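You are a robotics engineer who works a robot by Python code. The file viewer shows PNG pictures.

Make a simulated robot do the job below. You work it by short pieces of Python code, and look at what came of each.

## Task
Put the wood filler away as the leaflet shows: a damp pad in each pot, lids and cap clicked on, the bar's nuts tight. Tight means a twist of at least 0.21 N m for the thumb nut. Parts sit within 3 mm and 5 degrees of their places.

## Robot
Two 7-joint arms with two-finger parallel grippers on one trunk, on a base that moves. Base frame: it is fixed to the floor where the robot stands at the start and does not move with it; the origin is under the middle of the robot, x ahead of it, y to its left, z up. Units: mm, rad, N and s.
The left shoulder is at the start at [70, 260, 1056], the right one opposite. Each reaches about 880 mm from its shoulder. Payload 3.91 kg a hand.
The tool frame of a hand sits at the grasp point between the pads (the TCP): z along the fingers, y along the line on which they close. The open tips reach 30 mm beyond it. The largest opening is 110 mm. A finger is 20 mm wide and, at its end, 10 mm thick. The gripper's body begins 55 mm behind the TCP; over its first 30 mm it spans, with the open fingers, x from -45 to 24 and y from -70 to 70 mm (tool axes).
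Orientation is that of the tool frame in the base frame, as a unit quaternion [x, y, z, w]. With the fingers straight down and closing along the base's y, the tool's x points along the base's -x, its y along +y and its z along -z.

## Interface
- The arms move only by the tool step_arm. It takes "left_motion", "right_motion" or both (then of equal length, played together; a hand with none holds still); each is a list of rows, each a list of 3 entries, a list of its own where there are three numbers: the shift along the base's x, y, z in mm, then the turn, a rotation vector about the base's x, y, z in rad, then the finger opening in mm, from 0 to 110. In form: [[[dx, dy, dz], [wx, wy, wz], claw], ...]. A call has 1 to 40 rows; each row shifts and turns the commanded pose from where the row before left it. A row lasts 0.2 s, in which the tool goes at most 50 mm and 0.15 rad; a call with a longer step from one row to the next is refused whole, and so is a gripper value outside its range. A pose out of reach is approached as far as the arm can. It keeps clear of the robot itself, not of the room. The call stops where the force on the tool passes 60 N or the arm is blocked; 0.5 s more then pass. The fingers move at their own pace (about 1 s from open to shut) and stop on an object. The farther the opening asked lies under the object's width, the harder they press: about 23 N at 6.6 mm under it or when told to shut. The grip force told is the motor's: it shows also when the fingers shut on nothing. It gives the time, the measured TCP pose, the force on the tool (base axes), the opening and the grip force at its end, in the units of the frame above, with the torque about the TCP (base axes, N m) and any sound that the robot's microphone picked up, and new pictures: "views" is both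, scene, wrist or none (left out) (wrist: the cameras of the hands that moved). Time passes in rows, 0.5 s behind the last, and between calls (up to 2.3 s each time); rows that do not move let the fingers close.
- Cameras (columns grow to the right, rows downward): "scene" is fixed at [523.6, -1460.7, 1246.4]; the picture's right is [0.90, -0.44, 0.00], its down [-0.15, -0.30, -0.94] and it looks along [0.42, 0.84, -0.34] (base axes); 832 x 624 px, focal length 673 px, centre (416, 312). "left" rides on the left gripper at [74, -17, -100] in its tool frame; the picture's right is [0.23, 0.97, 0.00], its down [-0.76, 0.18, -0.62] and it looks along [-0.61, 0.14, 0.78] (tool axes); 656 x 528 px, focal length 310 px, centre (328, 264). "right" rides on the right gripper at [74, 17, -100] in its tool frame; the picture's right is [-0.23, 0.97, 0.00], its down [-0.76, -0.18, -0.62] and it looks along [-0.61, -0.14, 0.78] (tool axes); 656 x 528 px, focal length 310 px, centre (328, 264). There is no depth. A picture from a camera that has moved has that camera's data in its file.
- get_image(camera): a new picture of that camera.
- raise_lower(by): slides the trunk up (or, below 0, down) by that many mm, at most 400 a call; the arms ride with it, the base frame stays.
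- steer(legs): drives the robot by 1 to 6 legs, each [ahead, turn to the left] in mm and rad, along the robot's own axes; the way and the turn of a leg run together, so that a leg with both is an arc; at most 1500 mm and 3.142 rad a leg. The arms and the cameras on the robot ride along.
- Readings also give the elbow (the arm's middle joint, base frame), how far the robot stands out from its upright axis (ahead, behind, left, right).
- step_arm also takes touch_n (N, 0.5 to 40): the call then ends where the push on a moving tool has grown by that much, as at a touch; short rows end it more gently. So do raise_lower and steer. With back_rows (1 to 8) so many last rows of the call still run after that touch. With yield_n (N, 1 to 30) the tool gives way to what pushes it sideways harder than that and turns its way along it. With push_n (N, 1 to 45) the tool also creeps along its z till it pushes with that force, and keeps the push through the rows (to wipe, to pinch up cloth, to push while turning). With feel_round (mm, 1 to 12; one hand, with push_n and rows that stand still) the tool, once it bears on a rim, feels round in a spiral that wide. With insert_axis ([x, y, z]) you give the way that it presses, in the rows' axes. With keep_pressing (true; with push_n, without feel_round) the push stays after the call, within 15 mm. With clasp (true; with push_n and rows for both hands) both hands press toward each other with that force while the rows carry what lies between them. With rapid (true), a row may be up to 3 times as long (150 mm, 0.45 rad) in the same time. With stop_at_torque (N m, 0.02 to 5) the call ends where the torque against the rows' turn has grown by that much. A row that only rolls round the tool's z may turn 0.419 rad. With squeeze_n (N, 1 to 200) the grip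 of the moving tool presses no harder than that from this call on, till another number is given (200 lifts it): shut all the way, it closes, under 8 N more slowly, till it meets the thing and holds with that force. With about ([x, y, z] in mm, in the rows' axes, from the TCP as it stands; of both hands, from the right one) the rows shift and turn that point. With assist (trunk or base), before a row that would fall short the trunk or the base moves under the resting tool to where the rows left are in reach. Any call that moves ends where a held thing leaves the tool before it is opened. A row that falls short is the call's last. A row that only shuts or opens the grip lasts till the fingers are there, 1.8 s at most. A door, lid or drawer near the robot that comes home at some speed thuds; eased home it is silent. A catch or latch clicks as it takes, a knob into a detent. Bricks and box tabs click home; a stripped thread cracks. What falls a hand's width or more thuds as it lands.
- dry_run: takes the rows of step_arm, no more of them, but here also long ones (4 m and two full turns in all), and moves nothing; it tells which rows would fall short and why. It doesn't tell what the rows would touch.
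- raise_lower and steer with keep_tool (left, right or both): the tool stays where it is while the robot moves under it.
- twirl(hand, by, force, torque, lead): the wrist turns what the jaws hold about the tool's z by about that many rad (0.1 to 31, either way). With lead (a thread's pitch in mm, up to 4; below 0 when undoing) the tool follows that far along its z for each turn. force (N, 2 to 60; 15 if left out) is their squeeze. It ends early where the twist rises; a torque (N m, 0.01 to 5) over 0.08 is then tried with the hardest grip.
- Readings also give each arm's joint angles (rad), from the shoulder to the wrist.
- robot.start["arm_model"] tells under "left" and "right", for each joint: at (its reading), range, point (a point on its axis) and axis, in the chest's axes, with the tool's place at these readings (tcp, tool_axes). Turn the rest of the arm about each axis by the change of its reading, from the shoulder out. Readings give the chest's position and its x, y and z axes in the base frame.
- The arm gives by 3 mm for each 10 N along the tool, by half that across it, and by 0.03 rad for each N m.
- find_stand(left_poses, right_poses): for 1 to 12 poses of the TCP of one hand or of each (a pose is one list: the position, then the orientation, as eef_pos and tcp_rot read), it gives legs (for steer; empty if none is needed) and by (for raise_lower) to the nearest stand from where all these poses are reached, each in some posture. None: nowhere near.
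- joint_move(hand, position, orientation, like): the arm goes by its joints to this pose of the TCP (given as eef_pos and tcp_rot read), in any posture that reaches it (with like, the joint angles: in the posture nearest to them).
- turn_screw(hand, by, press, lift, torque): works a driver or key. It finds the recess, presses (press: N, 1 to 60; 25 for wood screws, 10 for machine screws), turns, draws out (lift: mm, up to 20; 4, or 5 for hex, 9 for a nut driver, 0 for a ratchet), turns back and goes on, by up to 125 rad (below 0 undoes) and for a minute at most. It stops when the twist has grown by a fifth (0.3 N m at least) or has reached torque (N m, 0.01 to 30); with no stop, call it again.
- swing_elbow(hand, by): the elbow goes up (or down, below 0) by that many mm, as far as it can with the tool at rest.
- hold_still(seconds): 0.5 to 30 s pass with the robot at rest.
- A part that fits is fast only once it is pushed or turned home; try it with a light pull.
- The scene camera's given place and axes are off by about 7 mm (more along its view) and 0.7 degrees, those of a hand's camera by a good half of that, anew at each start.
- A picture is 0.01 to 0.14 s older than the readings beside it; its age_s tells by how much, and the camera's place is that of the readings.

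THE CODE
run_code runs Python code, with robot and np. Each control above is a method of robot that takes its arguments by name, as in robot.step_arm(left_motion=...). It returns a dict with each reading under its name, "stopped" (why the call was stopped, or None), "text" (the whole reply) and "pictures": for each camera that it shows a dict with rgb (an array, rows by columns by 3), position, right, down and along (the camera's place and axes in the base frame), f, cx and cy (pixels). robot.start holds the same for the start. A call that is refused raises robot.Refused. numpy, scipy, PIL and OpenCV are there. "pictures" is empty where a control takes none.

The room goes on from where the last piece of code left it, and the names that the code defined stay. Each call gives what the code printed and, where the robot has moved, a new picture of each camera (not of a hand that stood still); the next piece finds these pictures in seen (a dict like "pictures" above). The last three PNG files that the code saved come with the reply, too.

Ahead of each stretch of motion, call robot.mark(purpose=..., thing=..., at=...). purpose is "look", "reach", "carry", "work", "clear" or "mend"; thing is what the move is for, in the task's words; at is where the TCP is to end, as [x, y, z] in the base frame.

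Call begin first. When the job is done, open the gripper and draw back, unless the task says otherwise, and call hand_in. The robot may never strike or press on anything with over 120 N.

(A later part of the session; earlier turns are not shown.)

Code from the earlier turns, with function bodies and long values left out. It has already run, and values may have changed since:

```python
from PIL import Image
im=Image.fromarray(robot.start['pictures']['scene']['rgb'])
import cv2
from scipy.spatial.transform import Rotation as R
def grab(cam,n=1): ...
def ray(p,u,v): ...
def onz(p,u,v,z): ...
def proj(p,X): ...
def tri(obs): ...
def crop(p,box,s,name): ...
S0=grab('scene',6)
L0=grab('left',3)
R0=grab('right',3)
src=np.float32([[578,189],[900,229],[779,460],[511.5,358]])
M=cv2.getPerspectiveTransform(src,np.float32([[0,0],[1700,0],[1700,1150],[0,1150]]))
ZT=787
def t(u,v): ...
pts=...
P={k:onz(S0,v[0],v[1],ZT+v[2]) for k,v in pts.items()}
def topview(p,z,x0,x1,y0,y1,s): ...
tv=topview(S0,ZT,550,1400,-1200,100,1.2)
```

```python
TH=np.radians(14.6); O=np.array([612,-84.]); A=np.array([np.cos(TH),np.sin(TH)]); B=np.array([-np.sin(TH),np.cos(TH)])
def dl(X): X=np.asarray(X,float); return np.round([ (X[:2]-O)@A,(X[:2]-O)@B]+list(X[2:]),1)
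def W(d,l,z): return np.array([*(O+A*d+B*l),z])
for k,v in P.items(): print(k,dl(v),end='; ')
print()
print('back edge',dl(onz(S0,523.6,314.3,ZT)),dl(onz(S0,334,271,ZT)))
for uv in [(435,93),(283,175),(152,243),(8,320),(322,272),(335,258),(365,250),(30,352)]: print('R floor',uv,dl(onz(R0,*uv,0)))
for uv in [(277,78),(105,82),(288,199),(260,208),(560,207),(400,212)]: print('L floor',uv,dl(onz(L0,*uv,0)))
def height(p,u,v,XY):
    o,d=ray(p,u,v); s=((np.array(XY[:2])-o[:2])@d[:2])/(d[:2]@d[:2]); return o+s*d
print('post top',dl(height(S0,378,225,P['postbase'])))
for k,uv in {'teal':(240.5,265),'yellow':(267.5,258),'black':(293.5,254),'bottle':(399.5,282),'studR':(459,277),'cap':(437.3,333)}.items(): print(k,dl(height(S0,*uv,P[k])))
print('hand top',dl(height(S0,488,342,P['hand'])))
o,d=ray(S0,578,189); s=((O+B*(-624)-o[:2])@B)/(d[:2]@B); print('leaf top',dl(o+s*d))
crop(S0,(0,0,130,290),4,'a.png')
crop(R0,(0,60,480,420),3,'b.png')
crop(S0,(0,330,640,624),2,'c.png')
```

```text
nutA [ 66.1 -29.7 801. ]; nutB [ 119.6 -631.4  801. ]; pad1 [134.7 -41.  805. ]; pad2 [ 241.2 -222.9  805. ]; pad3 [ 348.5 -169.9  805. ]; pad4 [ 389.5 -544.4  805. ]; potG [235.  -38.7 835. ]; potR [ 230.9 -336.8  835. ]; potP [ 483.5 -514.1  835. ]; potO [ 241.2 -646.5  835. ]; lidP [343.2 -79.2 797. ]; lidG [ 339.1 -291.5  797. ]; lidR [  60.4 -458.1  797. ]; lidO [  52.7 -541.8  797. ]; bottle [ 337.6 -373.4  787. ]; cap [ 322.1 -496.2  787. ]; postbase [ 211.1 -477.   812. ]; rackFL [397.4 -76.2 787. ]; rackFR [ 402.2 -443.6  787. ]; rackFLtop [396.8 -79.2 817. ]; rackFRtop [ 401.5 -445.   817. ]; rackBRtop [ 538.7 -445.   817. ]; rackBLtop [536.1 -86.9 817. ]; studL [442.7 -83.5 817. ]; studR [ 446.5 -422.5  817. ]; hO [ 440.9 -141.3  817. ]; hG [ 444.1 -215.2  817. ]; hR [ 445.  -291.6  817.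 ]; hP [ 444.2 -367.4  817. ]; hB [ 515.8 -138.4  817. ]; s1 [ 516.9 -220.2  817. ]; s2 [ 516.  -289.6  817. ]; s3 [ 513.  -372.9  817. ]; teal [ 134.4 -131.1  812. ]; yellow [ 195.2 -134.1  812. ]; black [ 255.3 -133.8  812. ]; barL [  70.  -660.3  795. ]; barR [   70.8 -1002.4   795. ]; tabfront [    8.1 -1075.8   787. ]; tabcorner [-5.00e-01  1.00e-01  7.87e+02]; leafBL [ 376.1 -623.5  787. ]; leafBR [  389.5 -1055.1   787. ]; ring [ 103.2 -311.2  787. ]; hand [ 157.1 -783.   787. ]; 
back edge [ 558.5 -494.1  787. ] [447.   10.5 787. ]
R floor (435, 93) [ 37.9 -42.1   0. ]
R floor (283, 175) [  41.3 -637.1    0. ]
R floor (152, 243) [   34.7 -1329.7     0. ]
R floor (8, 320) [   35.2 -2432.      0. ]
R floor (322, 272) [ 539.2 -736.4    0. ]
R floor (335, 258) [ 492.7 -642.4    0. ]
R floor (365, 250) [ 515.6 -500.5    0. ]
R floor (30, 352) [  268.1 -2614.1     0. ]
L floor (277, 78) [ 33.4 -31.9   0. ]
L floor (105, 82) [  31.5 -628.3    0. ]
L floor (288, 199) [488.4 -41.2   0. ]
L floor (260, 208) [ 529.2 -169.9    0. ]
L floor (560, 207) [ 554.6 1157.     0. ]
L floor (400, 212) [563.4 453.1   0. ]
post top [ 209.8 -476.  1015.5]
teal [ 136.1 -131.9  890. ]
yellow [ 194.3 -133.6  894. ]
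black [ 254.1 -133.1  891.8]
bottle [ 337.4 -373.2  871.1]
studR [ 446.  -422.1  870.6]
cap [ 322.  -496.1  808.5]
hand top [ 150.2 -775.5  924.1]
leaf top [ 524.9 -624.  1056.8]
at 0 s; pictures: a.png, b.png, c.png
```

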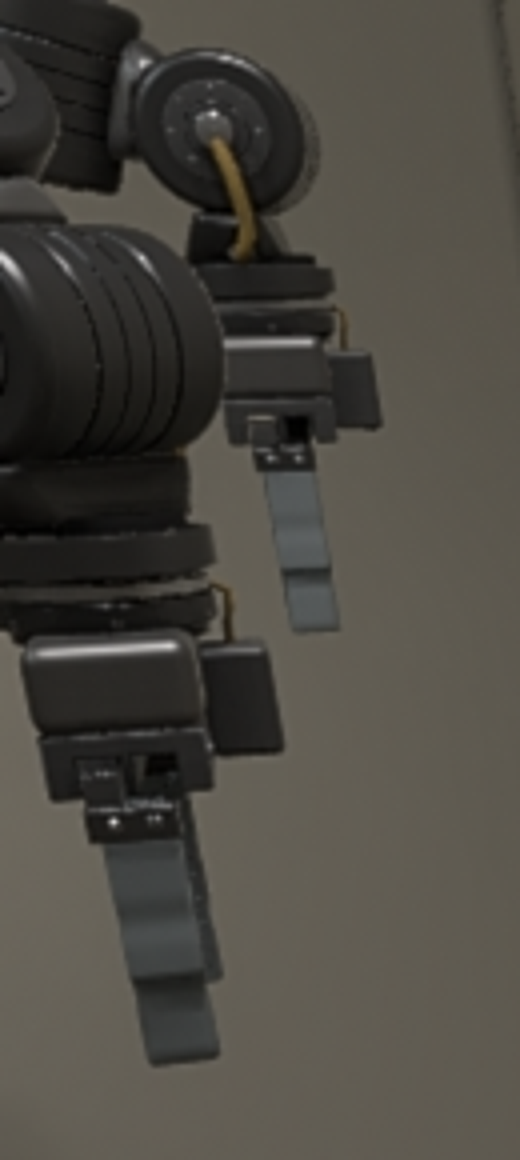

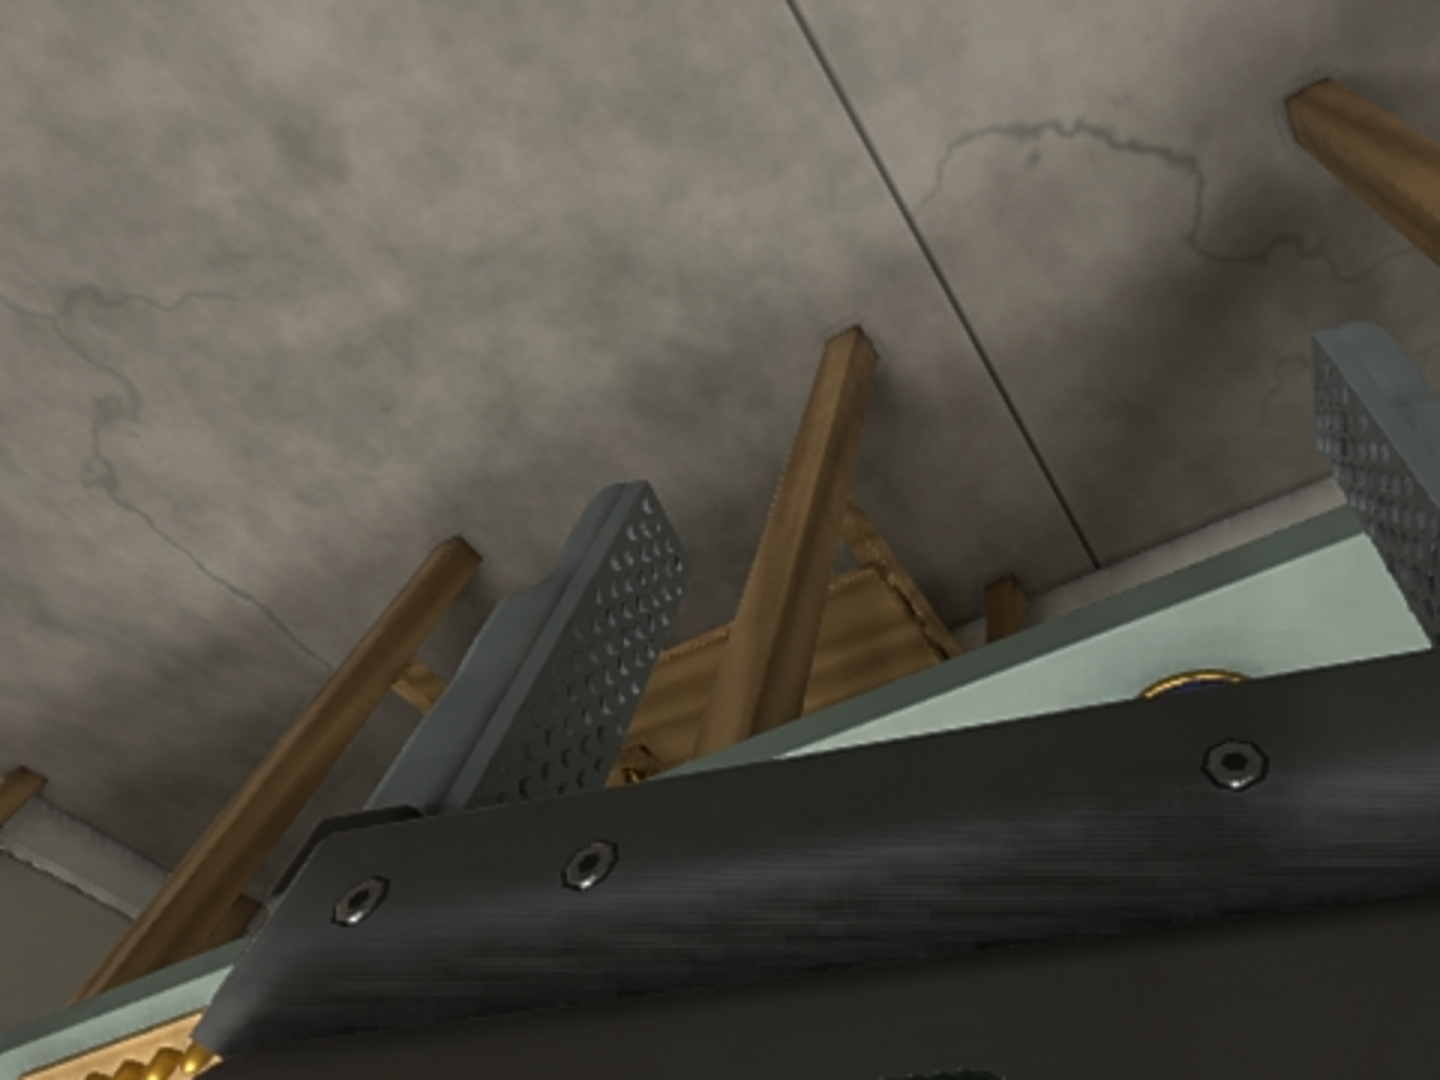

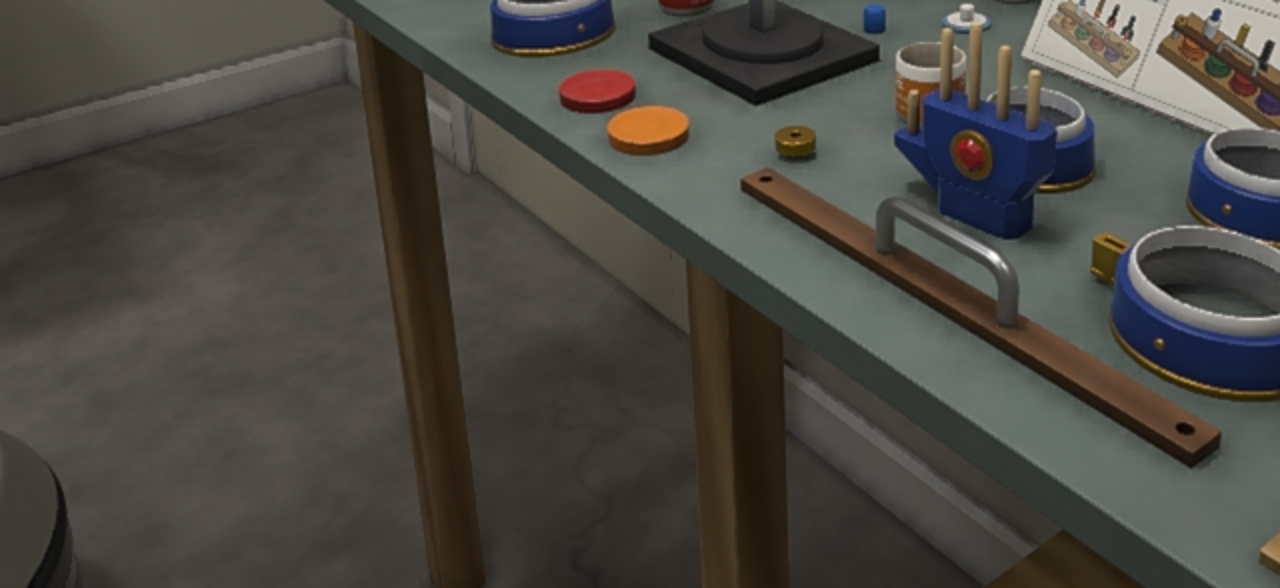

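```python
from scipy.optimize import least_squares
AM=robot.start['arm_model']
def fk(h,q,allp=False):
    m=AM[h];Rm=np.eye(3);tv_=np.zeros(3);ps=[]
    for i in range(7):
        p=np.array(m['point'][i]);a=np.array(m['axis'][i]);a=a/np.linalg.norm(a)
        ps.append(Rm@p+tv_)
        th=q[i]-m['at'][i];K=np.array([[0,-a[2],a[1]],[a[2],0,-a[0]],[-a[1],a[0],0]])
        Ri=np.eye(3)+np.sin(th)*K+(1-np.cos(th))*K@K
        tv_=tv_+Rm@(p-Ri@p);Rm=Rm@Ri
    X=Rm@np.array(m['tcp'])+tv_;Rt=Rm@np.array(m['tool_axes']).T
    return (X,Rt,ps) if allp else (X,Rt)
def Rtool(yaw,lean=0):
    # yaw: about base z from 'fingers down, closing along y'; lean>0: wrist leans toward the camera side
    return R.from_euler('z',yaw).as_matrix()@np.diag([-1.,1,-1])@R.from_euler('y',-lean).as_matrix()
def ik(h,X,Rt,stand,q0=None):
    bx,by,hd,cz=stand;Rb=R.from_euler('z',hd).as_matrix()
    Xc=Rb.T@(X-np.array([bx,by,cz]));Rc=Rb.T@Rt
    rg=np.array(AM[h]['range']);mid=rg.mean(1);half=(rg[:,1]-rg[:,0])/2
    q0=np.array(AM[h]['at']) if q0 is None else np.array(q0)
    q0=np.clip(q0,rg[:,0]+.01,rg[:,1]-.01)
    def f(q):
        x,r=fk(h,q)
        return np.r_[x-Xc,200*R.from_matrix(r@Rc.T).as_rotvec(),0.5*((q-mid)/half)**3]
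    s=least_squares(f,q0,bounds=(rg[:,0],rg[:,1]),max_nfev=60)
    q=s.x;return q,np.linalg.norm(s.fun[:6]),np.min(np.minimum(q-rg[:,0],rg[:,1]-q)),Rb@fk(h,q,True)[2][3]+[bx,by,cz]
print(Rtool(0,.26)[:,2])
T=[('potO',241,-647,845,0,0),('potP',483,-514,845,0,.2),('potG',235,-39,845,0,0),('potR',231,-337,845,0,0),('hO',441,-141,850,0,0),('hOup',441,-141,960,0,0),('hP',444,-367,850,0,0),
('lidR',60,-458,819,0,0),('lidO',53,-542,819,0,0),('lidOup',53,-542,950,0,0),('bar',70,-830,860,90,0),('bar-',70,-830,860,-90,0),('barset',444,-253,930,90,0),('barset-',444,-253,930,-90,0),('studL',443,-84,900,0,0),('studL+',443,-84,900,70,0),('studL-',443,-84,900,-70,0),('studR',446,-423,900,0,0),
('nutA',66,-30,819,0,0),('hB',516,-138,960,0,.26),('s3',513,-373,960,0,.26),('teal',134,-131,900,90,.26),('teal-',134,-131,900,-90,.26),('high',211,-477,1090,0,0)]
for (d,l,rot,cz) in [(-270,-200,25,1056),(-270,-200,25,1200),(-300,-130,35,1120)]:
    b=W(d,l,0);st=(b[0],b[1],TH+np.radians(rot),cz);print('stand',d,l,rot,cz)
    for n,dd,ll,z,yw,ln in T:
        q,e,mg,el=ik('right',W(dd,ll,z),Rtool(TH+np.radians(yw),ln),st)
        print('  ',n,round(e,1),round(mg,2),np.round(q,2),np.round(dl(el)))
```

```text
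[ 0.25708055  0.         -0.96638998]
stand -270 -200 25 1056
   potO 0.0 0.47 [ 0.15  2.1  -0.64  2.02 -0.94  0.28  2.33] [  44. -712. 1232.]
   potP 0.0 0.27 [-0.89  2.23  0.39  1.39 -0.89  0.35  2.44] [ 212. -584. 1187.]
   potG 140.8 0.0 [-1.15  2.57  1.1   1.9  -0.84  0.28  3.  ] [ 261. -441. 1178.]
   potR 45.5 0.0 [-1.15  2.12  1.19  2.18 -1.37  0.26  3.  ] [ 221. -597. 1136.]
   hO 72.0 0.0 [-1.15  2.57  0.98  1.52 -0.95  0.3   3.  ] [ 262. -442. 1175.]
   hOup 68.3 0.0 [-1.15  2.57  1.32  1.39 -1.34  0.3   2.86] [ 259. -440. 1185.]
   hP 0.0 0.1 [-1.02  2.47  0.61  1.42 -1.04  0.51  2.68] [ 246. -492. 1196.]
   lidR 78.4 0.0 [-0.59  2.57 -0.54  2.51 -0.1   0.1   2.84] [ 172. -522. 1297.]
   lidO 52.2 0.0 [-0.35  2.45 -1.05  2.51 -0.    0.05  2.4 ] [ 112. -596. 1309.]
   lidOup 49.4 0.0 [ 0.45  2.57 -0.71  2.51 -0.8   0.63  2.57] [-105. -656. 1342.]
   bar 0.0 0.19 [ 0.65  2.37 -1.48  1.86 -0.79  0.42  0.13] [-111. -728. 1258.]
   bar- 14.3 0.0 [ 1.21  2.29 -1.36  1.72 -1.47  0.26  3.  ] [-158. -771. 1142.]
   barset 14.8 0.0 [-1.14  2.57  1.16  1.25 -1.47  0.39  1.07] [ 258. -442. 1185.]
   barset- 176.9 0.0 [-1.15  2.57  0.87  0.74 -1.47  0.94  3.  ] [ 263. -444. 1172.]
   studL 99.6 0.0 [-1.15  2.57  1.13  1.51 -1.    0.29  3.  ] [ 260. -441. 1179.]
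   studL+ 99.5 0.0 [-1.15  2.57  1.13  1.52 -1.    0.28  1.81] [ 260. -441. 1179.]
   studL- 224.1 0.0 [-1.15  2.57  1.22  1.06 -1.41  0.61  3.  ] [ 260. -440. 1182.]
   studR 0.0 0.14 [-0.86  2.43  0.47  1.4  -1.07  0.6   2.55] [ 223. -519. 1227.]
   nutA 198.9 0.0 [-1.15  2.57  0.71  2.42 -0.17 -0.3   3.  ] [ 264. -447. 1168.]
   hB 74.5 0.0 [-1.15  2.57  1.24  1.33 -1.17  0.09  2.76] [ 259. -440. 1183.]
   s3 0.0 0.06 [-0.89  2.51  0.63  1.24 -1.11  0.45  2.55] [ 228. -485. 1236.]
   teal 22.6 0.0 [-1.15  2.57  1.43  2.39 -1.08  0.12  2.31] [ 258. -440. 1188.]
   teal- 360.4 0.0 [-1.15  2.57  0.9   1.37 -1.47  1.16  3.  ] [ 262. -443. 1173.]
   high 0.0 0.11 [ 0.13  2.45  0.16  2.12 -1.24  0.88  2.73] [  -3. -623. 1353.]
stand -270 -200 25 1200
   potO 0.0 0.6 [-0.01  1.79 -0.66  1.9  -0.86  0.01  2.26] [  84. -734. 1263.]
   potP 8.2 0.0 [-1.15  2.42 -0.02  1.39 -0.2   0.29  2.79] [ 255. -519. 1287.]
   potG 177.7 0.0 [-1.15  2.57  0.67  2.05 -0.37 -0.02  3.  ] [ 264. -448. 1311.]
   potR 35.2 0.0 [-1.15  2.34  0.45  2.16 -0.62 -0.12  3.  ] [ 250. -533. 1286.]
   hO 123.5 0.0 [-1.15  2.57  0.59  1.65 -0.49  0.18  3.  ] [ 264. -449. 1310.]
   hOup 79.2 0.0 [-1.15  2.57  0.88  1.55 -0.83  0.29  3.  ] [ 262. -444. 1316.]
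   hP 22.4 0.0 [-1.15  2.57  0.22  1.51 -0.41  0.37  2.95] [ 265. -459. 1303.]
   lidR 27.9 0.0 [-1.15  2.12 -0.07  2.51 -0.32 -0.6   2.79] [ 213. -619. 1252.]
   lidO 0.9 0.0 [-0.95  2.04 -0.56  2.51 -0.01 -0.68  2.41] [ 178. -659. 1269.]
   lidOup 50.0 0.0 [-0.39  2.41 -1.02  2.51 -0.   -0.01  2.41] [ 122. -605. 1438.]
   bar 0.0 0.53 [ 0.06  2.04 -1.69  1.8   0.05  0.24  0.39] [  41. -730. 1343.]
   bar- 0.0 0.0 [ 1.73  2.25 -1.83  1.67 -1.44 -0.11  3.  ] [-155. -779. 1160.]
   barset 29.9 0.0 [-1.15  2.57  0.68  1.48 -0.84  0.36  1.36] [ 264. -447. 1312.]
   barset- 220.4 0.0 [-1.15  2.57  0.74  0.89 -1.47  0.95  3.  ] [ 263. -446. 1313.]
   studL 135.2 0.0 [-1.15  2.57  0.75  1.63 -0.58  0.2   3.  ] [ 263. -446. 1313.]
   studL+ 133.1 0.0 [-1.15  2.57  0.75  1.65 -0.57  0.18  1.91] [ 263. -446. 1313.]
   studL- 276.1 0.0 [-1.15  2.57  0.92  1.27 -1.06  0.58  3.  ] [ 262. -443. 1318.]
   studR 0.0 0.0 [-1.15  2.39  0.48  1.4  -0.82  0.43  2.65] [ 255. -514. 1292.]
   nutA 229.6 0.0 [-1.15  2.57  0.53  2.38 -0.12 -0.26  3.  ] [ 264. -451. 1308.]
   hB 92.0 0.0 [-1.15  2.57  0.81  1.5  -0.71  0.08  2.94] [ 263. -445. 1315.]
   s3 0.0 0.01 [-1.14  2.44  0.66  1.32 -0.9   0.24  2.65] [ 258. -494. 1304.]
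   teal 64.6 0.0 [-1.15  2.57  0.78  2.36 -0.52 -0.21  1.97] [ 263. -445. 1314.]
   teal- 384.0 0.0 [-1.15  2.57  0.79  1.42 -1.47  1.09  3.  ] [ 263. -445. 1314.]
   high 0.0 0.04 [-0.04  2.26  0.05  2.37 -1.05  0.46  2.96] [  62. -654. 1440.]
stand -300 -130 35 1120
   potO 0.0 0.5 [ 0.53  2.06 -1.33  1.73 -0.78  0.31  2.04] [  48. -628. 1256.]
   potP 0.0 0.39 [-0.76  1.95  0.08  1.22 -0.78  0.37  2.23] [ 206. -522. 1201.]
   potG 90.4 0.0 [-1.15  2.57  0.83  1.79 -0.94  0.38  3.  ] [ 267. -278. 1235.]
   potR 5.3 0.0 [-0.82  1.72  0.67  2.31 -1.38 -0.01  3.  ] [ 178. -566. 1154.]
   hO 0.3 0.0 [-1.15  2.57  0.52  1.34 -0.84  0.51  2.95] [ 270. -284. 1228.]
   hOup 0.0 0.01 [-1.    2.56  0.64  1.29 -1.14  0.61  2.8 ] [ 252. -297. 1276.]
   hP 0.0 0.23 [-0.92  2.16  0.27  1.42 -0.89  0.44  2.55] [ 240. -447. 1229.]
   lidR 25.9 0.0 [-0.25  2.17 -1.27  2.51 -0.   -0.28  2.35] [ 141. -541. 1300.]
   lidO 0.0 0.07 [-0.14  2.19 -1.64  2.44  0.2  -0.24  2.09] [ 114. -556. 1313.]
   lidOup 4.1 0.0 [ 0.87  2.57 -1.25  2.51 -1.03  0.26  2.29] [-144. -620. 1323.]
   bar 0.0 0.3 [ 0.82  2.26 -1.98  1.42 -0.59  0.57 -0.03] [ -54. -654. 1260.]
   bar- 0.0 0.16 [ 1.14  2.3  -1.81  1.33 -1.08  0.4   2.84] [ -96. -672. 1209.]
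   barset 0.0 0.18 [-0.86  2.39  0.36  1.45 -0.95  0.57  1.18] [ 242. -374. 1283.]
   barset- 128.5 0.0 [-1.15  2.57  0.14  0.66 -1.47  1.41  3.  ] [ 272. -294. 1222.]
   studL 15.8 0.0 [-1.15  2.57  0.78  1.29 -1.06  0.46  2.9 ] [ 268. -279. 1234.]
   studL+ 15.8 0.0 [-1.15  2.57  0.78  1.29 -1.06  0.46  1.68] [ 268. -279. 1234.]
   studL- 157.8 0.0 [-1.15  2.57  0.8   0.84 -1.47  0.84  3.  ] [ 268. -279. 1234.]
   studR 0.0 0.43 [-0.72  2.14  0.11  1.37 -0.96  0.54  2.4 ] [ 218. -472. 1255.]
   nutA 137.7 0.0 [-1.15  2.57  0.25  2.51  0.11 -0.54  3.  ] [ 271. -291. 1224.]
   hB 0.0 0.01 [-1.08  2.56  0.72  1.14 -1.1   0.37  2.72] [ 261. -288. 1255.]
   s3 0.0 0.38 [-0.73  2.18  0.3   1.32 -0.97  0.37  2.45] [ 221. -454. 1269.]
   teal 14.4 0.0 [-0.74  2.57  0.4   2.51 -0.45 -0.1   2.1 ] [ 216. -326. 1339.]
   teal- 314.6 0.0 [-1.15  2.57  0.31  1.31 -1.47  1.47  3.  ] [ 271. -289. 1224.]
   high 0.0 0.13 [ 0.44  2.44 -0.49  2.13 -1.2   0.69  2.47] [ -23. -567. 1384.]
at 0 s; pictures: none, as the robot has not moved
```

```python
import time
def fkb(h,Q):
    m=AM[h];N=len(Q);Rm=np.tile(np.eye(3),(N,1,1));tt=np.zeros((N,3));ps=[];ax=[]
    for i in range(7):
        p=np.array(m['point'][i]);a=np.array(m['axis'][i]);a=a/np.linalg.norm(a)
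        ps.append(Rm@p+tt);ax.append(Rm@a)
        th=(Q[:,i]-m['at'][i])[:,None,None];K=np.array([[0,-a[2],a[1]],[a[2],0,-a[0]],[-a[1],a[0],0]])
        Ri=np.eye(3)+np.sin(th)*K+(1-np.cos(th))*(K@K)
        tt=tt+np.einsum('nij,nj->ni',Rm,p-Ri@p);Rm=Rm@Ri
    return Rm@np.array(m['tcp'])+tt,Rm@np.array(m['tool_axes']).T,np.stack(ps,1),np.stack(ax,1)
def ikb(h,Xc,Rc,q0,mg=0.08,it=50):
    rg=np.array(AM[h]['range']);lo=rg[:,0]+mg;hi=rg[:,1]-mg
    Q=np.tile(np.clip(q0,lo,hi),(len(Xc),1))
    for k in range(it):
        x,r,ps,ax=fkb(h,Q)
        e=np.c_[(Xc-x)/300,R.from_matrix(Rc@r.transpose(0,2,1)).as_rotvec()]
        J=np.concatenate([np.cross(ax,x[:,None]-ps)/300,ax],2).transpose(0,2,1)
        w=np.ones_like(Q)
        for rep in range(2):
            Jw=J*w[:,None,:]
            dq=np.einsum('nji,nj->ni',Jw,np.linalg.solve(Jw@Jw.transpose(0,2,1)+.003*np.eye(6),e[...,None])[...,0])
            w=w*~(((Q<=lo+1e-6)&(dq<0))|((Q>=hi-1e-6)&(dq>0)))
        dq*=np.minimum(1,.3/(np.abs(dq).max(1,keepdims=True)+1e-9))
        Q=np.clip(Q+dq,lo,hi)
    return Q,np.linalg.norm(e,axis=1)*300
T=[('potO',241,-647,845,0,0),('potP',483,-514,845,0,.1),('potG',235,-39,845,0,0),('potGup',235,-39,980,0,0),('potR',231,-337,845,0,0),('hO',441,-141,850,0,0),('hOup',441,-141,960,0,0),('hP',444,-367,850,0,0),
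('lidR',60,-458,819,0,0),('lidRup',60,-458,950,0,0),('lidO',53,-542,819,0,0),('bar',70,-830,860,90,0),('barset',444,-253,930,90,0),('studL',443,-84,900,10,0),('studL+',443,-84,900,70,0),('studR',446,-423,900,0,0),
('nutA',66,-30,819,20,0),('nutAup',66,-30,950,20,0),('pad1',135,-41,819,20,0),('hB',516,-138,960,0,.26),('s3',513,-373,960,0,.26),('teal',134,-131,900,90,.26),('tealup',134,-131,990,90,.26),('high',211,-477,1090,0,0)]
TX=np.array([W(*t_[1:4]) for t_ in T]);TR=np.array([Rtool(TH+np.radians(t_[4]),t_[5]) for t_ in T])
stands=[(d,l,rot,cz) for d in (-220,-270,-320) for l in (-200,-100,0,100,200) for rot in (0,15,30,45,60) for cz in (950,1056,1150) if np.hypot(d-45,l+42)>325]
t0=time.time()
Xc=[];Rc=[]
for d,l,rot,cz in stands:
    Rb=R.from_euler('z',TH+np.radians(rot)).as_matrix()
    Xc.append((TX-W(d,l,cz))@Rb);Rc.append(Rb.T@TR)
Q,E=ikb('right',np.concatenate(Xc),np.concatenate(Rc),np.array([-.2,2.1,-.3,1.7,-.8,.4,2.0]))
E=E.reshape(len(stands),-1);print(time.time()-t0)
for i in np.argsort(E.sum(1))[:20]: print(stands[i],round(E[i].sum()),{T[j][0]:round(E[i,j]) for j in range(len(T)) if E[i,j]>1})
```

```text
1.7136609554290771
(-320, 100, 30, 1056) 428 {'potP': 45, 'potG': 43, 'potGup': 35, 'bar': 73, 'nutA': 89, 'nutAup': 87, 'pad1': 34, 'teal': 21, 'tealup': 3}
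(-320, 100, 30, 950) 485 {'potP': 38, 'potG': 39, 'hOup': 27, 'lidRup': 44, 'bar': 98, 'barset': 4, 'studL': 12, 'studL+': 12, 'nutA': 91, 'nutAup': 58, 'pad1': 36, 'hB': 15, 'high': 8}
(-320, 100, 30, 1150) 504 {'potP': 71, 'potG': 40, 'potGup': 75, 'hO': 3, 'hP': 12, 'bar': 92, 'studR': 7, 'nutA': 59, 'nutAup': 94, 'pad1': 17, 'teal': 15, 'tealup': 21}
(-320, 0, 30, 1056) 601 {'potP': 5, 'potG': 78, 'potGup': 107, 'hOup': 6, 'studL': 15, 'studL+': 15, 'nutA': 115, 'nutAup': 128, 'pad1': 82, 'hB': 3, 'teal': 33, 'tealup': 14}
(-270, 200, 30, 1056) 606 {'potO': 36, 'potP': 60, 'potG': 17, 'potGup': 12, 'bar': 157, 'nutA': 124, 'nutAup': 118, 'pad1': 67, 'teal': 15}
(-270, 200, 15, 1056) 616 {'potO': 30, 'potP': 92, 'potG': 16, 'potGup': 24, 'hO': 2, 'hOup': 13, 'hP': 14, 'bar': 133, 'barset': 4, 'studL': 12, 'studL+': 12, 'studR': 25, 'nutA': 84, 'nutAup': 106, 'pad1': 26, 'hB': 10, 's3': 12}
(-320, 200, 30, 1150) 625 {'potO': 81, 'potP': 119, 'hP': 39, 'bar': 176, 'studR': 45, 'nutA': 52, 'nutAup': 88, 's3': 24}
(-220, 200, 15, 950) 625 {'potO': 8, 'potP': 42, 'potG': 41, 'hOup': 27, 'bar': 121, 'barset': 8, 'studL': 12, 'studL+': 12, 'nutA': 126, 'nutAup': 102, 'pad1': 97, 'hB': 11, 'teal': 9, 'high': 8}
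(-270, 200, 30, 1150) 627 {'potO': 45, 'potP': 82, 'potG': 10, 'potGup': 19, 'hP': 2, 'bar': 183, 'studR': 7, 'nutA': 90, 'nutAup': 129, 'pad1': 37, 'teal': 9, 'tealup': 15}
(-320, 0, 45, 1150) 637 {'potP': 2, 'potG': 74, 'potGup': 108, 'bar': 60, 'nutA': 91, 'nutAup': 132, 'pad1': 47, 'teal': 58, 'tealup': 66}
(-220, 200, 15, 1056) 638 {'potO': 6, 'potP': 55, 'potG': 44, 'potGup': 37, 'bar': 114, 'nutA': 125, 'nutAup': 142, 'pad1': 68, 'teal': 33, 'tealup': 15}
(-320, 0, 30, 1150) 647 {'potP': 40, 'potG': 90, 'potGup': 75, 'hO': 27, 'bar': 5, 'studL': 31, 'studL+': 31, 'nutA': 97, 'nutAup': 121, 'pad1': 66, 'hB': 3, 'teal': 27, 'tealup': 33}
(-270, 100, 30, 1150) 659 {'potP': 36, 'potG': 61, 'potGup': 81, 'bar': 91, 'nutA': 98, 'nutAup': 134, 'pad1': 43, 'teal': 53, 'tealup': 61}
(-320, 200, 30, 1056) 661 {'potO': 70, 'potP': 96, 'hP': 8, 'bar': 253, 'studR': 29, 'nutA': 84, 'nutAup': 78, 'pad1': 26, 's3': 18}
(-320, 200, 30, 950) 666 {'potO': 60, 'potP': 101, 'hOup': 18, 'hP': 1, 'bar': 195, 'studR': 48, 'nutA': 84, 'nutAup': 81, 'pad1': 25, 'hB': 4, 's3': 46}
(-220, 200, 15, 1150) 706 {'potO': 28, 'potP': 88, 'potG': 35, 'potGup': 45, 'hO': 2, 'hP': 21, 'bar': 129, 'studR': 14, 'nutA': 97, 'nutAup': 147, 'pad1': 40, 'teal': 27, 'tealup': 33}
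(-320, 100, 45, 950) 706 {'potO': 8, 'potP': 46, 'potG': 38, 'lidR': 71, 'lidRup': 79, 'lidO': 36, 'bar': 129, 'nutA': 123, 'nutAup': 100, 'pad1': 65, 'teal': 11}
(-270, 100, 30, 1056) 718 {'potP': 6, 'potG': 78, 'potGup': 108, 'lidRup': 31, 'bar': 66, 'nutA': 128, 'nutAup': 126, 'pad1': 72, 'teal': 60, 'tealup': 40}
(-320, 100, 45, 1150) 722 {'potO': 38, 'potP': 49, 'potG': 29, 'potGup': 125, 'bar': 168, 'nutA': 89, 'nutAup': 128, 'pad1': 36, 'teal': 26, 'tealup': 34}
(-270, 100, 30, 950) 724 {'potP': 3, 'potG': 77, 'potGup': 31, 'hOup': 5, 'lidR': 19, 'lidRup': 80, 'lidO': 16, 'bar': 82, 'nutA': 132, 'nutAup': 112, 'pad1': 74, 'teal': 34, 'high': 59}
at 0 s; pictures: none, as the robot has not moved
```

```python
rng=np.random.default_rng(0)
def wsmap(h,z,seeds,yaw=0,lean=0):
    xs=np.arange(800,150,-50);ys=np.arange(300,-800,-50)*(1 if h=='right' else -1)
    X=np.array([[x,y,z] for x in xs for y in ys],float);Rc=np.tile(Rtool(yaw,lean),(len(X),1,1))
    out=np.full(len(X),'.',dtype='<U1')
    for s in seeds:
        Q,E=ikb(h,X,Rc,s,it=70)
        ok=E<1
        for i in np.where(ok)[0]:
            c='U' if Q[i,1]>1.2 else ('o' if Q[i,0]>1.8 else 'n')
            if out[i]=='.' or (c=='U'): out[i]=c
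    print(h,'z',z,'yaw',yaw,'cols y from',ys[0],'to',ys[-1])
    for x,row in zip(xs,out.reshape(len(xs),-1)): print(x,' '.join(row))
AM['right']['range'][6]=[-9,9]
rg=np.array(AM['right']['range']);seeds=[rng.uniform(rg[:,0],rg[:,1])*[1,1,1,1,1,1,.3] for _ in range(14)]+[np.array([-.2,2.1,-.3,1.7,-.8,.4,2.0])]
for z in (-350,-230,-100,0): wsmap('right',z,seeds)
AM['right']['range'][6]=[-3.00197,3.00197]
```

```text
right z -350 yaw 0 cols y from 300 to -750
800 . . . . . . . . . . . . . . . . . . . . . .
750 . . . . . . . . . . . . . . . . . . . . . .
700 . . . . . . . . . . n n n . . n . . . . . .
650 . . . . . . . n n n n n n n n n n n n . . .
600 . . . . . . n n n n n n o o n n n n n n . .
550 . . . . . n n n n n n n o o o o o n n n n .
500 . . . . n n n n n n n n n o o o o o n n n n
450 . . . . n n n n n n n n n o o U U U U U n n
400 . . . . n n n n n n n n n o U U U U U U U U
350 . . . . n o n n n n n n n o U U U U U U U U
300 . . . . . n n n n . . . . . U U U U U U U U
250 . . . . . . n n . . . . . . . U U U U U U U
200 . . . . . . . . . . . . . . . . U U U U U U
right z -230 yaw 0 cols y from 300 to -750
800 . . . . . . . . . . . . . . . . . . . . . .
750 . . . . . . . . . . . . . . . . . . . . . .
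700 . . . . . . . . . n n o n n . . n . . . . .
650 . . . . . . o n n n o o o o o o n n n . . .
600 . . . . . . n n n n o o o o o o o o o n n .
550 . . . . . n n n n n o o o o U U U U U U n n
500 . . . . n n n n n n o o o U U U U U U U U n
450 . . . . n n n n n n o o U U U U U U U U U U
400 . . . . n n n n n n o o U U U U U U U U U U
350 . . . . n n n n n o . . . . U U U U U U U U
300 . . . . . n n n . . . . . . . . U U U U U U
250 . . . . . o o . . . . . . . . . U U U U U U
200 . . . . . . . . . . . . . . . . . U U U U U
right z -100 yaw 0 cols y from 300 to -750
800 . . . . . . . . . . . . . . . . . . . . . .
750 . . . . . . . . . . . . . . . . . . . . . .
700 . . . . . . . . . . . . . . . . n . . . . .
650 . . . . . . . o o o o o o o o o . . n . . .
600 . . . . . . o o o o o o o o o o o o o n . .
550 . . . . . o o o o o o o o o U U U U U o U n
500 . . . . o o o o o o o o U U U U U U U U U U
450 . . . . o o o o o o o o U U U U U U U U U U
400 . . . . o o o o o o o U U U U U U U U U U U
350 . . . . o o o o o o . . . U U U U U U U U U
300 . . . . o o o o . . . . . . . U U U U U U U
250 . . . . o o o . . . . . . . . . U U U U U U
200 . . . . o o o . . . . . . . . . . U U U U U
right z 0 yaw 0 cols y from 300 to -750
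800 . . . . . . . . . . . . . . . . . . . . . .
750 . . . . . . . . . . . . . . . . . . . . . .
700 . . . . . . . . . . . . . . . . . . . . . .
650 . . . . . . . . . . . . . . . . . . . . . .
600 . . . . . . . o o o o o o o o o o . . . . .
550 . . . . . . o o o o o o o o o o o o o U U .
500 . . . . . o o o o o o o o o o o U o o o U U
450 . . . . o o o o o o o o o U U U U U U U U U
400 . . . . o o o o o o o o U U U U U U U U U U
350 . . . . o o o o o o o U U U U U U U U U U U
300 . . . o o o o o o o . . . U U U U U U U U U
250 . . . o o o o o o . . . . . . U U U U U U U
200 . . . o o o o o . . . . . . . . U U U U U U
at 0 s; pictures: none, as the robot has not moved
```

```python
from scipy.ndimage import distance_transform_edt, map_coordinates
gx=np.arange(50,801,25);gy=np.arange(-250,951,25);gz=np.arange(-350,151,50)
def reachmap(fam):
    h='left';old=[list(r_) for r_ in AM[h]['range']]
    AM[h]['range'][6]=[-9,9]
    if fam=='o': AM[h]['range'][0]=[1.4,2.967];AM[h]['range'][1]=[-.401,1.45];seeds=[[2.67,-.1,-2.4,1.4,-.5,1.2,-3],[2.2,.4,-2,1.4,-.9,.8,-3],[1.8,.6,-1.7,1.2,-1.2,.5,-3],[2.6,.4,-2.4,1.8,-.3,.8,-3]]
    else: AM[h]['range'][1]=[1.6,2.566];seeds=[[-.2,2.1,.3,1.7,.8,.4,-2],[-.2,2.1,-.3,1.7,.8,.4,-2],[.5,2.2,1.2,1.7,.8,.4,-2],[-.8,2.3,-.4,1.3,.9,.4,-2]]
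    X=np.stack(np.meshgrid(gx,gy,gz,indexing='ij'),-1).reshape(-1,3).astype(float)
    ok=np.zeros(len(X),bool);QQ=np.zeros((len(X),7))
    for s in seeds:
        i=np.where(~ok)[0]
        Q,E=ikb(h,X[i],np.tile(Rtool(0),(len(i),1,1)),np.array(s),mg=.05,it=40)
        ok[i]=E<1;QQ[i]=Q
    AM[h]['range']=old
    ok=ok.reshape(len(gx),len(gy),len(gz))
    sd=distance_transform_edt(ok,sampling=(25,25,50))-distance_transform_edt(~ok,sampling=(25,25,50))
    return sd,QQ.reshape(len(gx),len(gy),len(gz),7)
t0=time.time();MO,QO=reachmap('o');print(time.time()-t0)
for k in (2,4,5,7):
    print('z',gz[k])
    for i in range(len(gx)-3,3,-2): print(gx[i],' '.join(('%4.1f'%QO[i,j,k,6]) if MO[i,j,k]>0 else '  . ' for j in range(len(gy)-7,3,-2)))
print(gy[len(gy)-7:3:-2])
```

```text
20.814768314361572
z -250
750   .    .    .    .    .    .    .    .    .    .    .    .    .    .    .    .    .    .    .    . 
700   .    .    .    .    .    .    .    .    .  -4.2 -4.0 -3.9 -3.8 -3.8   .    .    .    .    .    . 
650   .    .    .    .    .    .  -4.4 -4.2 -4.0 -3.9 -3.8 -3.7 -3.5 -3.5 -3.4 -3.4 -3.4   .    .    . 
600   .    .    .    .  -4.7 -4.4 -4.2 -4.1 -3.9 -3.8 -3.6 -3.5 -3.4 -3.3 -3.2 -3.1 -3.1 -3.3   .    . 
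550   .    .    .  -4.7 -4.5 -4.3 -4.1 -4.0 -3.8 -3.7 -3.5 -3.4 -3.3 -3.2 -3.1 -3.0 -2.9 -2.9   .    . 
500   .    .  -4.8 -4.6 -4.4 -4.3 -4.1 -3.9 -3.8 -3.6 -3.5 -3.3 -3.2 -3.1 -3.0 -2.9 -2.8 -2.8 -3.0   . 
450   .  -5.0 -4.8 -4.6 -4.4 -4.2 -4.0 -3.9 -3.7 -3.5 -3.4 -3.2 -3.1 -3.0 -2.8 -2.8 -2.7 -2.7 -2.8   . 
400 -5.3 -5.0 -4.8 -4.6 -4.4 -4.2 -4.0 -3.8 -3.6 -3.4 -3.3 -3.1 -3.0 -2.8 -2.7 -2.7 -2.6 -2.6 -2.6   . 
350 -5.2   .    .    .    .    .  -4.0 -3.7 -3.5 -3.3   .    .    .  -2.7 -2.6 -2.5 -2.5 -2.4 -2.5   . 
300   .    .    .    .    .    .    .  -3.7   .    .    .    .    .    .    .  -2.4 -2.3 -2.3 -2.4   . 
250   .    .    .    .    .    .    .    .    .    .    .    .    .    .    .    .  -2.1 -2.2   .    . 
200   .    .    .    .    .    .    .    .    .    .    .    .    .    .    .    .    .    .    .    . 
150   .    .    .    .    .    .    .    .    .    .    .    .    .    .    .    .    .    .    .    . 
z -150
750   .    .    .    .    .    .    .    .    .    .    .    .    .    .    .    .    .    .    .    . 
700   .    .    .    .    .    .    .    .    .    .    .    .    .    .    .    .    .    .    .    . 
650   .    .    .    .    .    .    .  -4.4 -4.2 -4.0 -3.8 -3.7 -3.6 -3.5 -3.4 -3.4 -3.5   .    .    . 
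600   .    .    .    .    .  -4.6 -4.3 -4.2 -4.0 -3.8 -3.7 -3.6 -3.4 -3.3 -3.2 -3.1 -3.1 -3.3   .    . 
550   .    .    .    .  -4.6 -4.4 -4.2 -4.0 -3.9 -3.7 -3.6 -3.4 -3.3 -3.2 -3.1 -3.0 -2.9 -2.9   .    . 
500   .    .    .    .  -4.5 -4.3 -4.1 -4.0 -3.8 -3.6 -3.5 -3.3 -3.2 -3.1 -2.9 -2.9 -2.8 -2.8 -2.9   . 
450   .    .    .    .    .  -4.3 -4.1 -3.9 -3.7 -3.5 -3.4 -3.2 -3.1 -2.9 -2.8 -2.8 -2.7 -2.7 -2.7   . 
400   .    .    .    .    .    .    .  -3.8 -3.6 -3.4 -3.2 -3.1 -3.0 -2.8 -2.7 -2.7 -2.6 -2.6 -2.5   . 
350   .    .    .    .    .    .    .  -3.7 -3.5   .    .    .    .  -2.7 -2.6 -2.5 -2.5 -2.4 -2.4   . 
300   .    .    .    .    .    .    .    .    .    .    .    .    .    .    .  -2.4 -2.3 -2.3 -2.3   . 
250   .    .    .    .    .    .    .    .    .    .    .    .    .    .    .    .  -2.1 -2.1 -2.2   . 
200   .    .    .    .    .    .    .    .    .    .    .    .    .    .    .    .  -2.0 -2.0   .    . 
150   .    .    .    .    .    .    .    .    .    .    .    .    .    .    .    .    .    .    .    . 
z -100
750   .    .    .    .    .    .    .    .    .    .    .    .    .    .    .    .    .    .    .    . 
700   .    .    .    .    .    .    .    .    .    .    .    .    .    .    .    .    .    .    .    . 
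650   .    .    .    .    .    .    .    .  -4.3 -4.1 -3.9 -3.8 -3.7 -3.6 -3.5 -3.5   .    .    .    . 
600   .    .    .    .    .    .  -4.5 -4.2 -4.1 -3.9 -3.7 -3.6 -3.5 -3.4 -3.3 -3.2 -3.1   .    .    . 
550   .    .    .    .    .  -4.5 -4.3 -4.1 -3.9 -3.8 -3.6 -3.5 -3.3 -3.2 -3.1 -3.0 -2.9 -2.9   .    . 
500   .    .    .    .    .    .  -4.2 -4.0 -3.8 -3.7 -3.5 -3.3 -3.2 -3.1 -3.0 -2.9 -2.8 -2.8 -2.9   . 
450   .    .    .    .    .    .  -4.1 -3.9 -3.7 -3.5 -3.4 -3.2 -3.1 -3.0 -2.9 -2.8 -2.7 -2.7 -2.7   . 
400   .    .    .    .    .    .    .  -3.8 -3.6 -3.4 -3.3 -3.1 -3.0 -2.8 -2.7 -2.7 -2.6 -2.6 -2.6   . 
350   .    .    .    .    .    .    .    .  -3.6 -3.3   .    .  -2.9 -2.7 -2.6 -2.5 -2.5 -2.4 -2.4   . 
300   .    .    .    .    .    .    .    .    .    .    .    .    .    .  -2.5 -2.4 -2.3 -2.3 -2.3   . 
250   .    .    .    .    .    .    .    .    .    .    .    .    .    .    .    .  -2.2 -2.1 -2.1   . 
200   .    .    .    .    .    .    .    .    .    .    .    .    .    .    .    .  -2.0 -2.0 -2.0   . 
150   .    .    .    .    .    .    .    .    .    .    .    .    .    .    .    .    .  -1.8   .    . 
z 0
750   .    .    .    .    .    .    .    .    .    .    .    .    .    .    .    .    .    .    .    . 
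700   .    .    .    .    .    .    .    .    .    .    .    .    .    .    .    .    .    .    .    . 
650   .    .    .    .    .    .    .    .    .    .    .    .    .    .    .    .    .    .    .    . 
600   .    .    .    .    .    .    .    .    .  -4.2 -4.0 -3.8 -3.7 -3.6 -3.4 -3.4 -3.5   .    .    . 
550   .    .    .    .    .    .    .    .  -4.1 -4.0 -3.8 -3.6 -3.5 -3.3 -3.2 -3.1 -3.0 -2.9   .    . 
500   .    .    .    .    .    .    .    .  -4.0 -3.8 -3.6 -3.5 -3.3 -3.2 -3.0 -3.0 -2.9 -2.9   .    . 
450   .    .    .    .    .    .    .    .  -3.9 -3.7 -3.5 -3.3 -3.2 -3.0 -2.9 -2.9 -2.8 -2.8 -2.7   . 
400   .    .    .    .    .    .    .    .  -3.8 -3.6 -3.4 -3.2 -3.1 -2.9 -2.8 -2.7 -2.7 -2.6 -2.6   . 
350   .    .    .    .    .    .    .    .    .  -3.5 -3.3 -3.1 -2.9 -2.8 -2.7 -2.6 -2.5 -2.5 -2.5 -2.5
300   .    .    .    .    .    .    .    .    .  -3.4 -3.1 -2.9 -2.8 -2.6 -2.5 -2.4 -2.4 -2.4 -2.4 -2.4
250   .    .    .    .    .    .    .    .    .    .    .    .    .    .  -2.4 -2.3 -2.2 -2.2 -2.2 -2.2
200   .    .    .    .    .    .    .    .    .    .    .    .    .    .    .  -2.1 -2.0 -2.0 -2.1 -2.1
150   .    .    .    .    .    .    .    .    .    .    .    .    .    .    .  -1.9 -1.9 -1.9 -1.9 -1.9
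[ 800  750  700  650  600  550  500  450  400  350  300  250  200  150
  100   50    0  -50 -100 -150]
at 0 s; pictures: none, as the robot has not moved
```

```python
T=[('potO',241,-647,845,30,0),('potP',483,-514,845,10,.2),('potG',235,-39,845,40,0),('potGup',235,-39,980,40,0),('potR',231,-337,845,40,0),('hO',441,-141,850,40,0),('hOup',441,-141,940,40,0),('hP',444,-367,850,40,0),('pad4',389,-544,819,40,0),
('lidR',60,-458,819,40,0),('lidRup',60,-458,900,40,0),('lidO',53,-542,819,40,0),('bar',70,-830,860,90,0),('barset',444,-253,930,90,0),('studL',443,-84,900,30,0),('studL+',443,-84,900,120,0),('studR',446,-423,900,40,0),
('nutA',66,-30,819,90,0),('nutAup',66,-30,950,90,0),('pad1',135,-41,819,90,0),('hB',516,-138,960,0,.26),('s3',513,-373,960,0,.26),('teal',134,-131,900,90,.26),('tealup',134,-131,960,90,.26)]
TX=np.array([W(*t_[1:4]) for t_ in T]);TR=np.array([Rtool(TH+np.radians(t_[4]),t_[5]) for t_ in T])
stands=[(d,l,rot,cz) for d in (-130,-160,-190) for l in (-330,-280,-230) for rot in (45,60,75,90) for cz in (1000,1056,1110)]
def base_of(d,l,rot):
    hd=TH+np.radians(rot);return W(d,l,0)-R.from_euler('z',hd).apply([70,-260,0]),hd
Xc=[];Rc=[]
for d,l,rot,cz in stands:
    b,hd=base_of(d,l,rot);Rb=R.from_euler('z',hd).as_matrix()
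    Xc.append((TX-b-[0,0,cz])@Rb);Rc.append(Rb.T@TR)
Es=[];Qs=[]
for s in ([-.2,2.1,-.3,1.7,-.8,.4,2.0],[.8,2.3,-1.5,1.7,-.6,.4,1.5],[1.3,2.3,-1.8,1.3,-.8,.4,1.5]):
    Q,E=ikb('right',np.concatenate(Xc),np.concatenate(Rc),np.array(s),mg=.05);Es.append(E);Qs.append(Q)
E=np.min(Es,0).reshape(len(stands),-1)
for i in np.argsort(E.sum(1))[:20]: print(stands[i],round(E[i].sum()),{T[j][0]:round(E[i,j]) for j in range(len(T)) if E[i,j]>1})
```

```text
(-160, -230, 75, 1056) 0 {}
(-160, -230, 75, 1110) 0 {}
(-160, -230, 60, 1110) 0 {}
(-160, -230, 45, 1110) 1 {}
(-190, -280, 60, 1056) 1 {}
(-160, -230, 45, 1056) 5 {'studL': 3, 'studL+': 2}
(-160, -280, 60, 1110) 9 {'lidRup': 9}
(-190, -230, 75, 1056) 13 {'potP': 8, 'bar': 4}
(-190, -230, 60, 1110) 13 {'potP': 13}
(-160, -280, 45, 1110) 15 {'lidRup': 9, 'studL': 2, 'studL+': 2, 'hB': 2}
(-190, -230, 75, 1110) 22 {'potP': 17, 'bar': 5}
(-190, -280, 60, 1000) 26 {'lidRup': 22, 'hB': 4}
(-190, -280, 75, 1110) 28 {'bar': 28}
(-190, -280, 75, 1056) 31 {'bar': 31}
(-190, -280, 60, 1110) 31 {'hO': 9, 'studL': 9, 'studL+': 9, 'hB': 5}
(-190, -230, 60, 1056) 39 {'potP': 7, 'lidRup': 31}
(-160, -280, 75, 1056) 41 {'lidR': 7, 'lidRup': 10, 'bar': 25}
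(-130, -230, 60, 1056) 48 {'nutA': 11, 'nutAup': 5, 'teal': 21, 'tealup': 11}
(-160, -230, 60, 1056) 50 {'lidRup': 50}
(-130, -230, 60, 1110) 54 {'nutAup': 13, 'teal': 21, 'tealup': 20}
at 0 s; pictures: none, as the robot has not moved
```

```python
st=(-165,-250,65,1080)
b,hd=base_of(*st[:3]);print(b,np.degrees(hd),dl(b))
Rb=R.from_euler('z',hd).as_matrix()
def virt(X,Rt): return Rb.T@(X-b-[0,0,st[3]])+[0,0,1056],Rb.T@Rt
cur=robot.start
def dry(seq,virtual=True):
    X=np.array(cur['right_eef_pos']);Rt=R.from_quat(cur['right_tcp_rot']).as_matrix();rows=[]
    for d,l,z,yw,ln in seq:
        x,r=W(d,l,z),Rtool(TH+np.radians(yw),np.radians(ln))
        if virtual: x,r=virt(x,r)
        rows.append([list(x-X),list(R.from_matrix(r@Rt.T).as_rotvec()),60]);X,Rt=x,r
    return robot.dry_run(right_motion=rows)['text']
print(dry([(235,-39,980,60,0),(235,-39,845,60,0),(235,-39,940,60,0),(444,-215,940,40,0),(444,-215,850,40,0),(444,-215,940,40,0),(483,-514,940,20,12),(483,-514,845,20,12),(483,-514,940,20,12),(350,-560,980,30,0),(241,-647,940,30,0),(241,-647,845,30,0),(241,-647,940,30,0),(340,-480,940,30,0),(441,-141,940,30,0),(441,-141,850,30,0)]))
print(dry([(135,-41,950,90,0),(135,-41,819,90,0),(135,-41,950,90,0),(66,-30,950,90,0),(66,-30,819,90,0),(66,-30,950,90,0),(443,-84,950,90,0),(443,-84,900,120,0),(443,-84,900,30,0),(231,-337,950,40,0),(60,-458,900,40,0),(60,-458,819,40,0),(53,-542,819,40,0),(70,-830,950,90,0),(70,-830,860,90,0),(70,-830,1060,90,0),(444,-253,1060,90,0),(444,-253,930,90,0)]))
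print(dry([(134,-131,980,90,15),(134,-131,900,90,15),(134,-131,980,90,15),(513,-373,980,0,15),(513,-373,900,0,15),(513,-373,980,0,15),(516,-138,980,0,15),(516,-138,880,0,15)]))
Xc=(TX-b-[0,0,st[3]])@Rb;Rc=Rb.T@TR
Q,E=ikb('right',Xc,Rc,np.array([.8,2.3,-1.5,1.7,-.6,.4,1.5]),mg=.05)
ps=fkb('right',Q)[2]
for j in range(len(T)): print(T[j][0],round(E[j]),np.round(Q[j],2),np.round(dl(Rb@ps[j,3]+b+[0,0,st[3]])))
```

```text
[ 246.98040385 -389.43376192    0.        ] 79.60000000000001 [-430.2 -203.6    0. ]
every row is in reach
right hand would fall short: row 11, 12, 13, 14, 15, 16, 17 (row 11: joint 2, 5 at its end (1 is at the shoulder); short by 45.0 mm and 0.0 rad; another posture of the arm reaches the last pose; with assist the robot looks for a place from which the rows are in reach)
every row is in reach
potO 0 [ 0.84  2.29 -1.95  1.34 -0.68  0.64  1.44] [  37. -538. 1223.]
potP 0 [ 0.07  1.72 -1.19  0.48 -0.64  0.97  1.97] [ 182. -401. 1108.]
potG 0 [-0.71  2.08  0.36  1.84 -1.07  0.26  2.61] [ 192. -253. 1209.]
potGup 0 [-0.36  2.3   0.14  1.81 -1.08  0.58  2.59] [ 137. -260. 1309.]
potR 0 [ 0.59  2.18 -1.2   2.05 -0.9   0.22  2.06] [  91. -476. 1246.]
hO 0 [-0.97  2.1   0.22  0.9  -1.05  0.72  1.86] [ 204. -225. 1165.]
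hOup 0 [-0.79  2.22 -0.04  0.88 -1.07  0.92  1.84] [ 186. -211. 1220.]
hP 0 [-0.33  1.86 -0.5   0.86 -1.05  0.75  1.47] [ 191. -354. 1161.]
pad4 0 [ 0.51  1.88 -1.62  0.91 -0.73  0.83  1.41] [ 151. -446. 1156.]
lidR 0 [ 0.66  2.5  -1.91  2.4  -0.43 -0.06  1.73] [ -15. -522. 1299.]
lidRup 127 [ 1.13  2.52 -1.23  2.46 -1.42  0.28  2.02] [ -52. -588. 1212.]
lidO 0 [ 0.6   2.51 -2.18  2.2  -0.19  0.11  1.5 ] [ -19. -515. 1310.]
bar 0 [ 1.05  2.46 -2.52  1.02 -0.43  0.92  0.08] [ -45. -590. 1200.]
barset 0 [-0.49  2.14 -0.46  1.03 -0.85  0.91  0.97] [ 179. -284. 1236.]
studL 0 [-1.03  2.27  0.15  0.76 -1.05  0.92  2.07] [ 191. -166. 1182.]
studL+ 0 [-0.94  2.29 -0.06  0.9  -0.77  0.97  0.74] [ 186. -172. 1203.]
studR 0 [-0.24  1.94 -0.84  0.8  -0.89  0.98  1.48] [ 182. -360. 1188.]
nutA 0 [-0.81  2.32  0.4   2.36 -0.84 -0.01  2.37] [ 170. -172. 1241.]
nutAup 0 [-0.33  2.52  0.18  2.37 -0.71  0.39  2.37] [  86. -225. 1363.]
pad1 0 [-0.76  2.14  0.38  2.19 -0.97  0.08  2.09] [ 189. -230. 1215.]
hB 0 [-0.96  2.23  0.09  0.58 -1.02  0.81  2.46] [ 193. -188. 1189.]
s3 0 [-0.36  1.97 -0.5   0.65 -0.96  0.81  2.15] [ 187. -333. 1196.]
teal 0 [ 0.31  2.08 -0.5   2.43 -0.85  0.13  1.88] [ 129. -416. 1253.]
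tealup 0 [ 0.31  2.28 -0.45  2.41 -0.75  0.32  1.91] [  84. -416. 1314.]
at 0 s; pictures: scene
```

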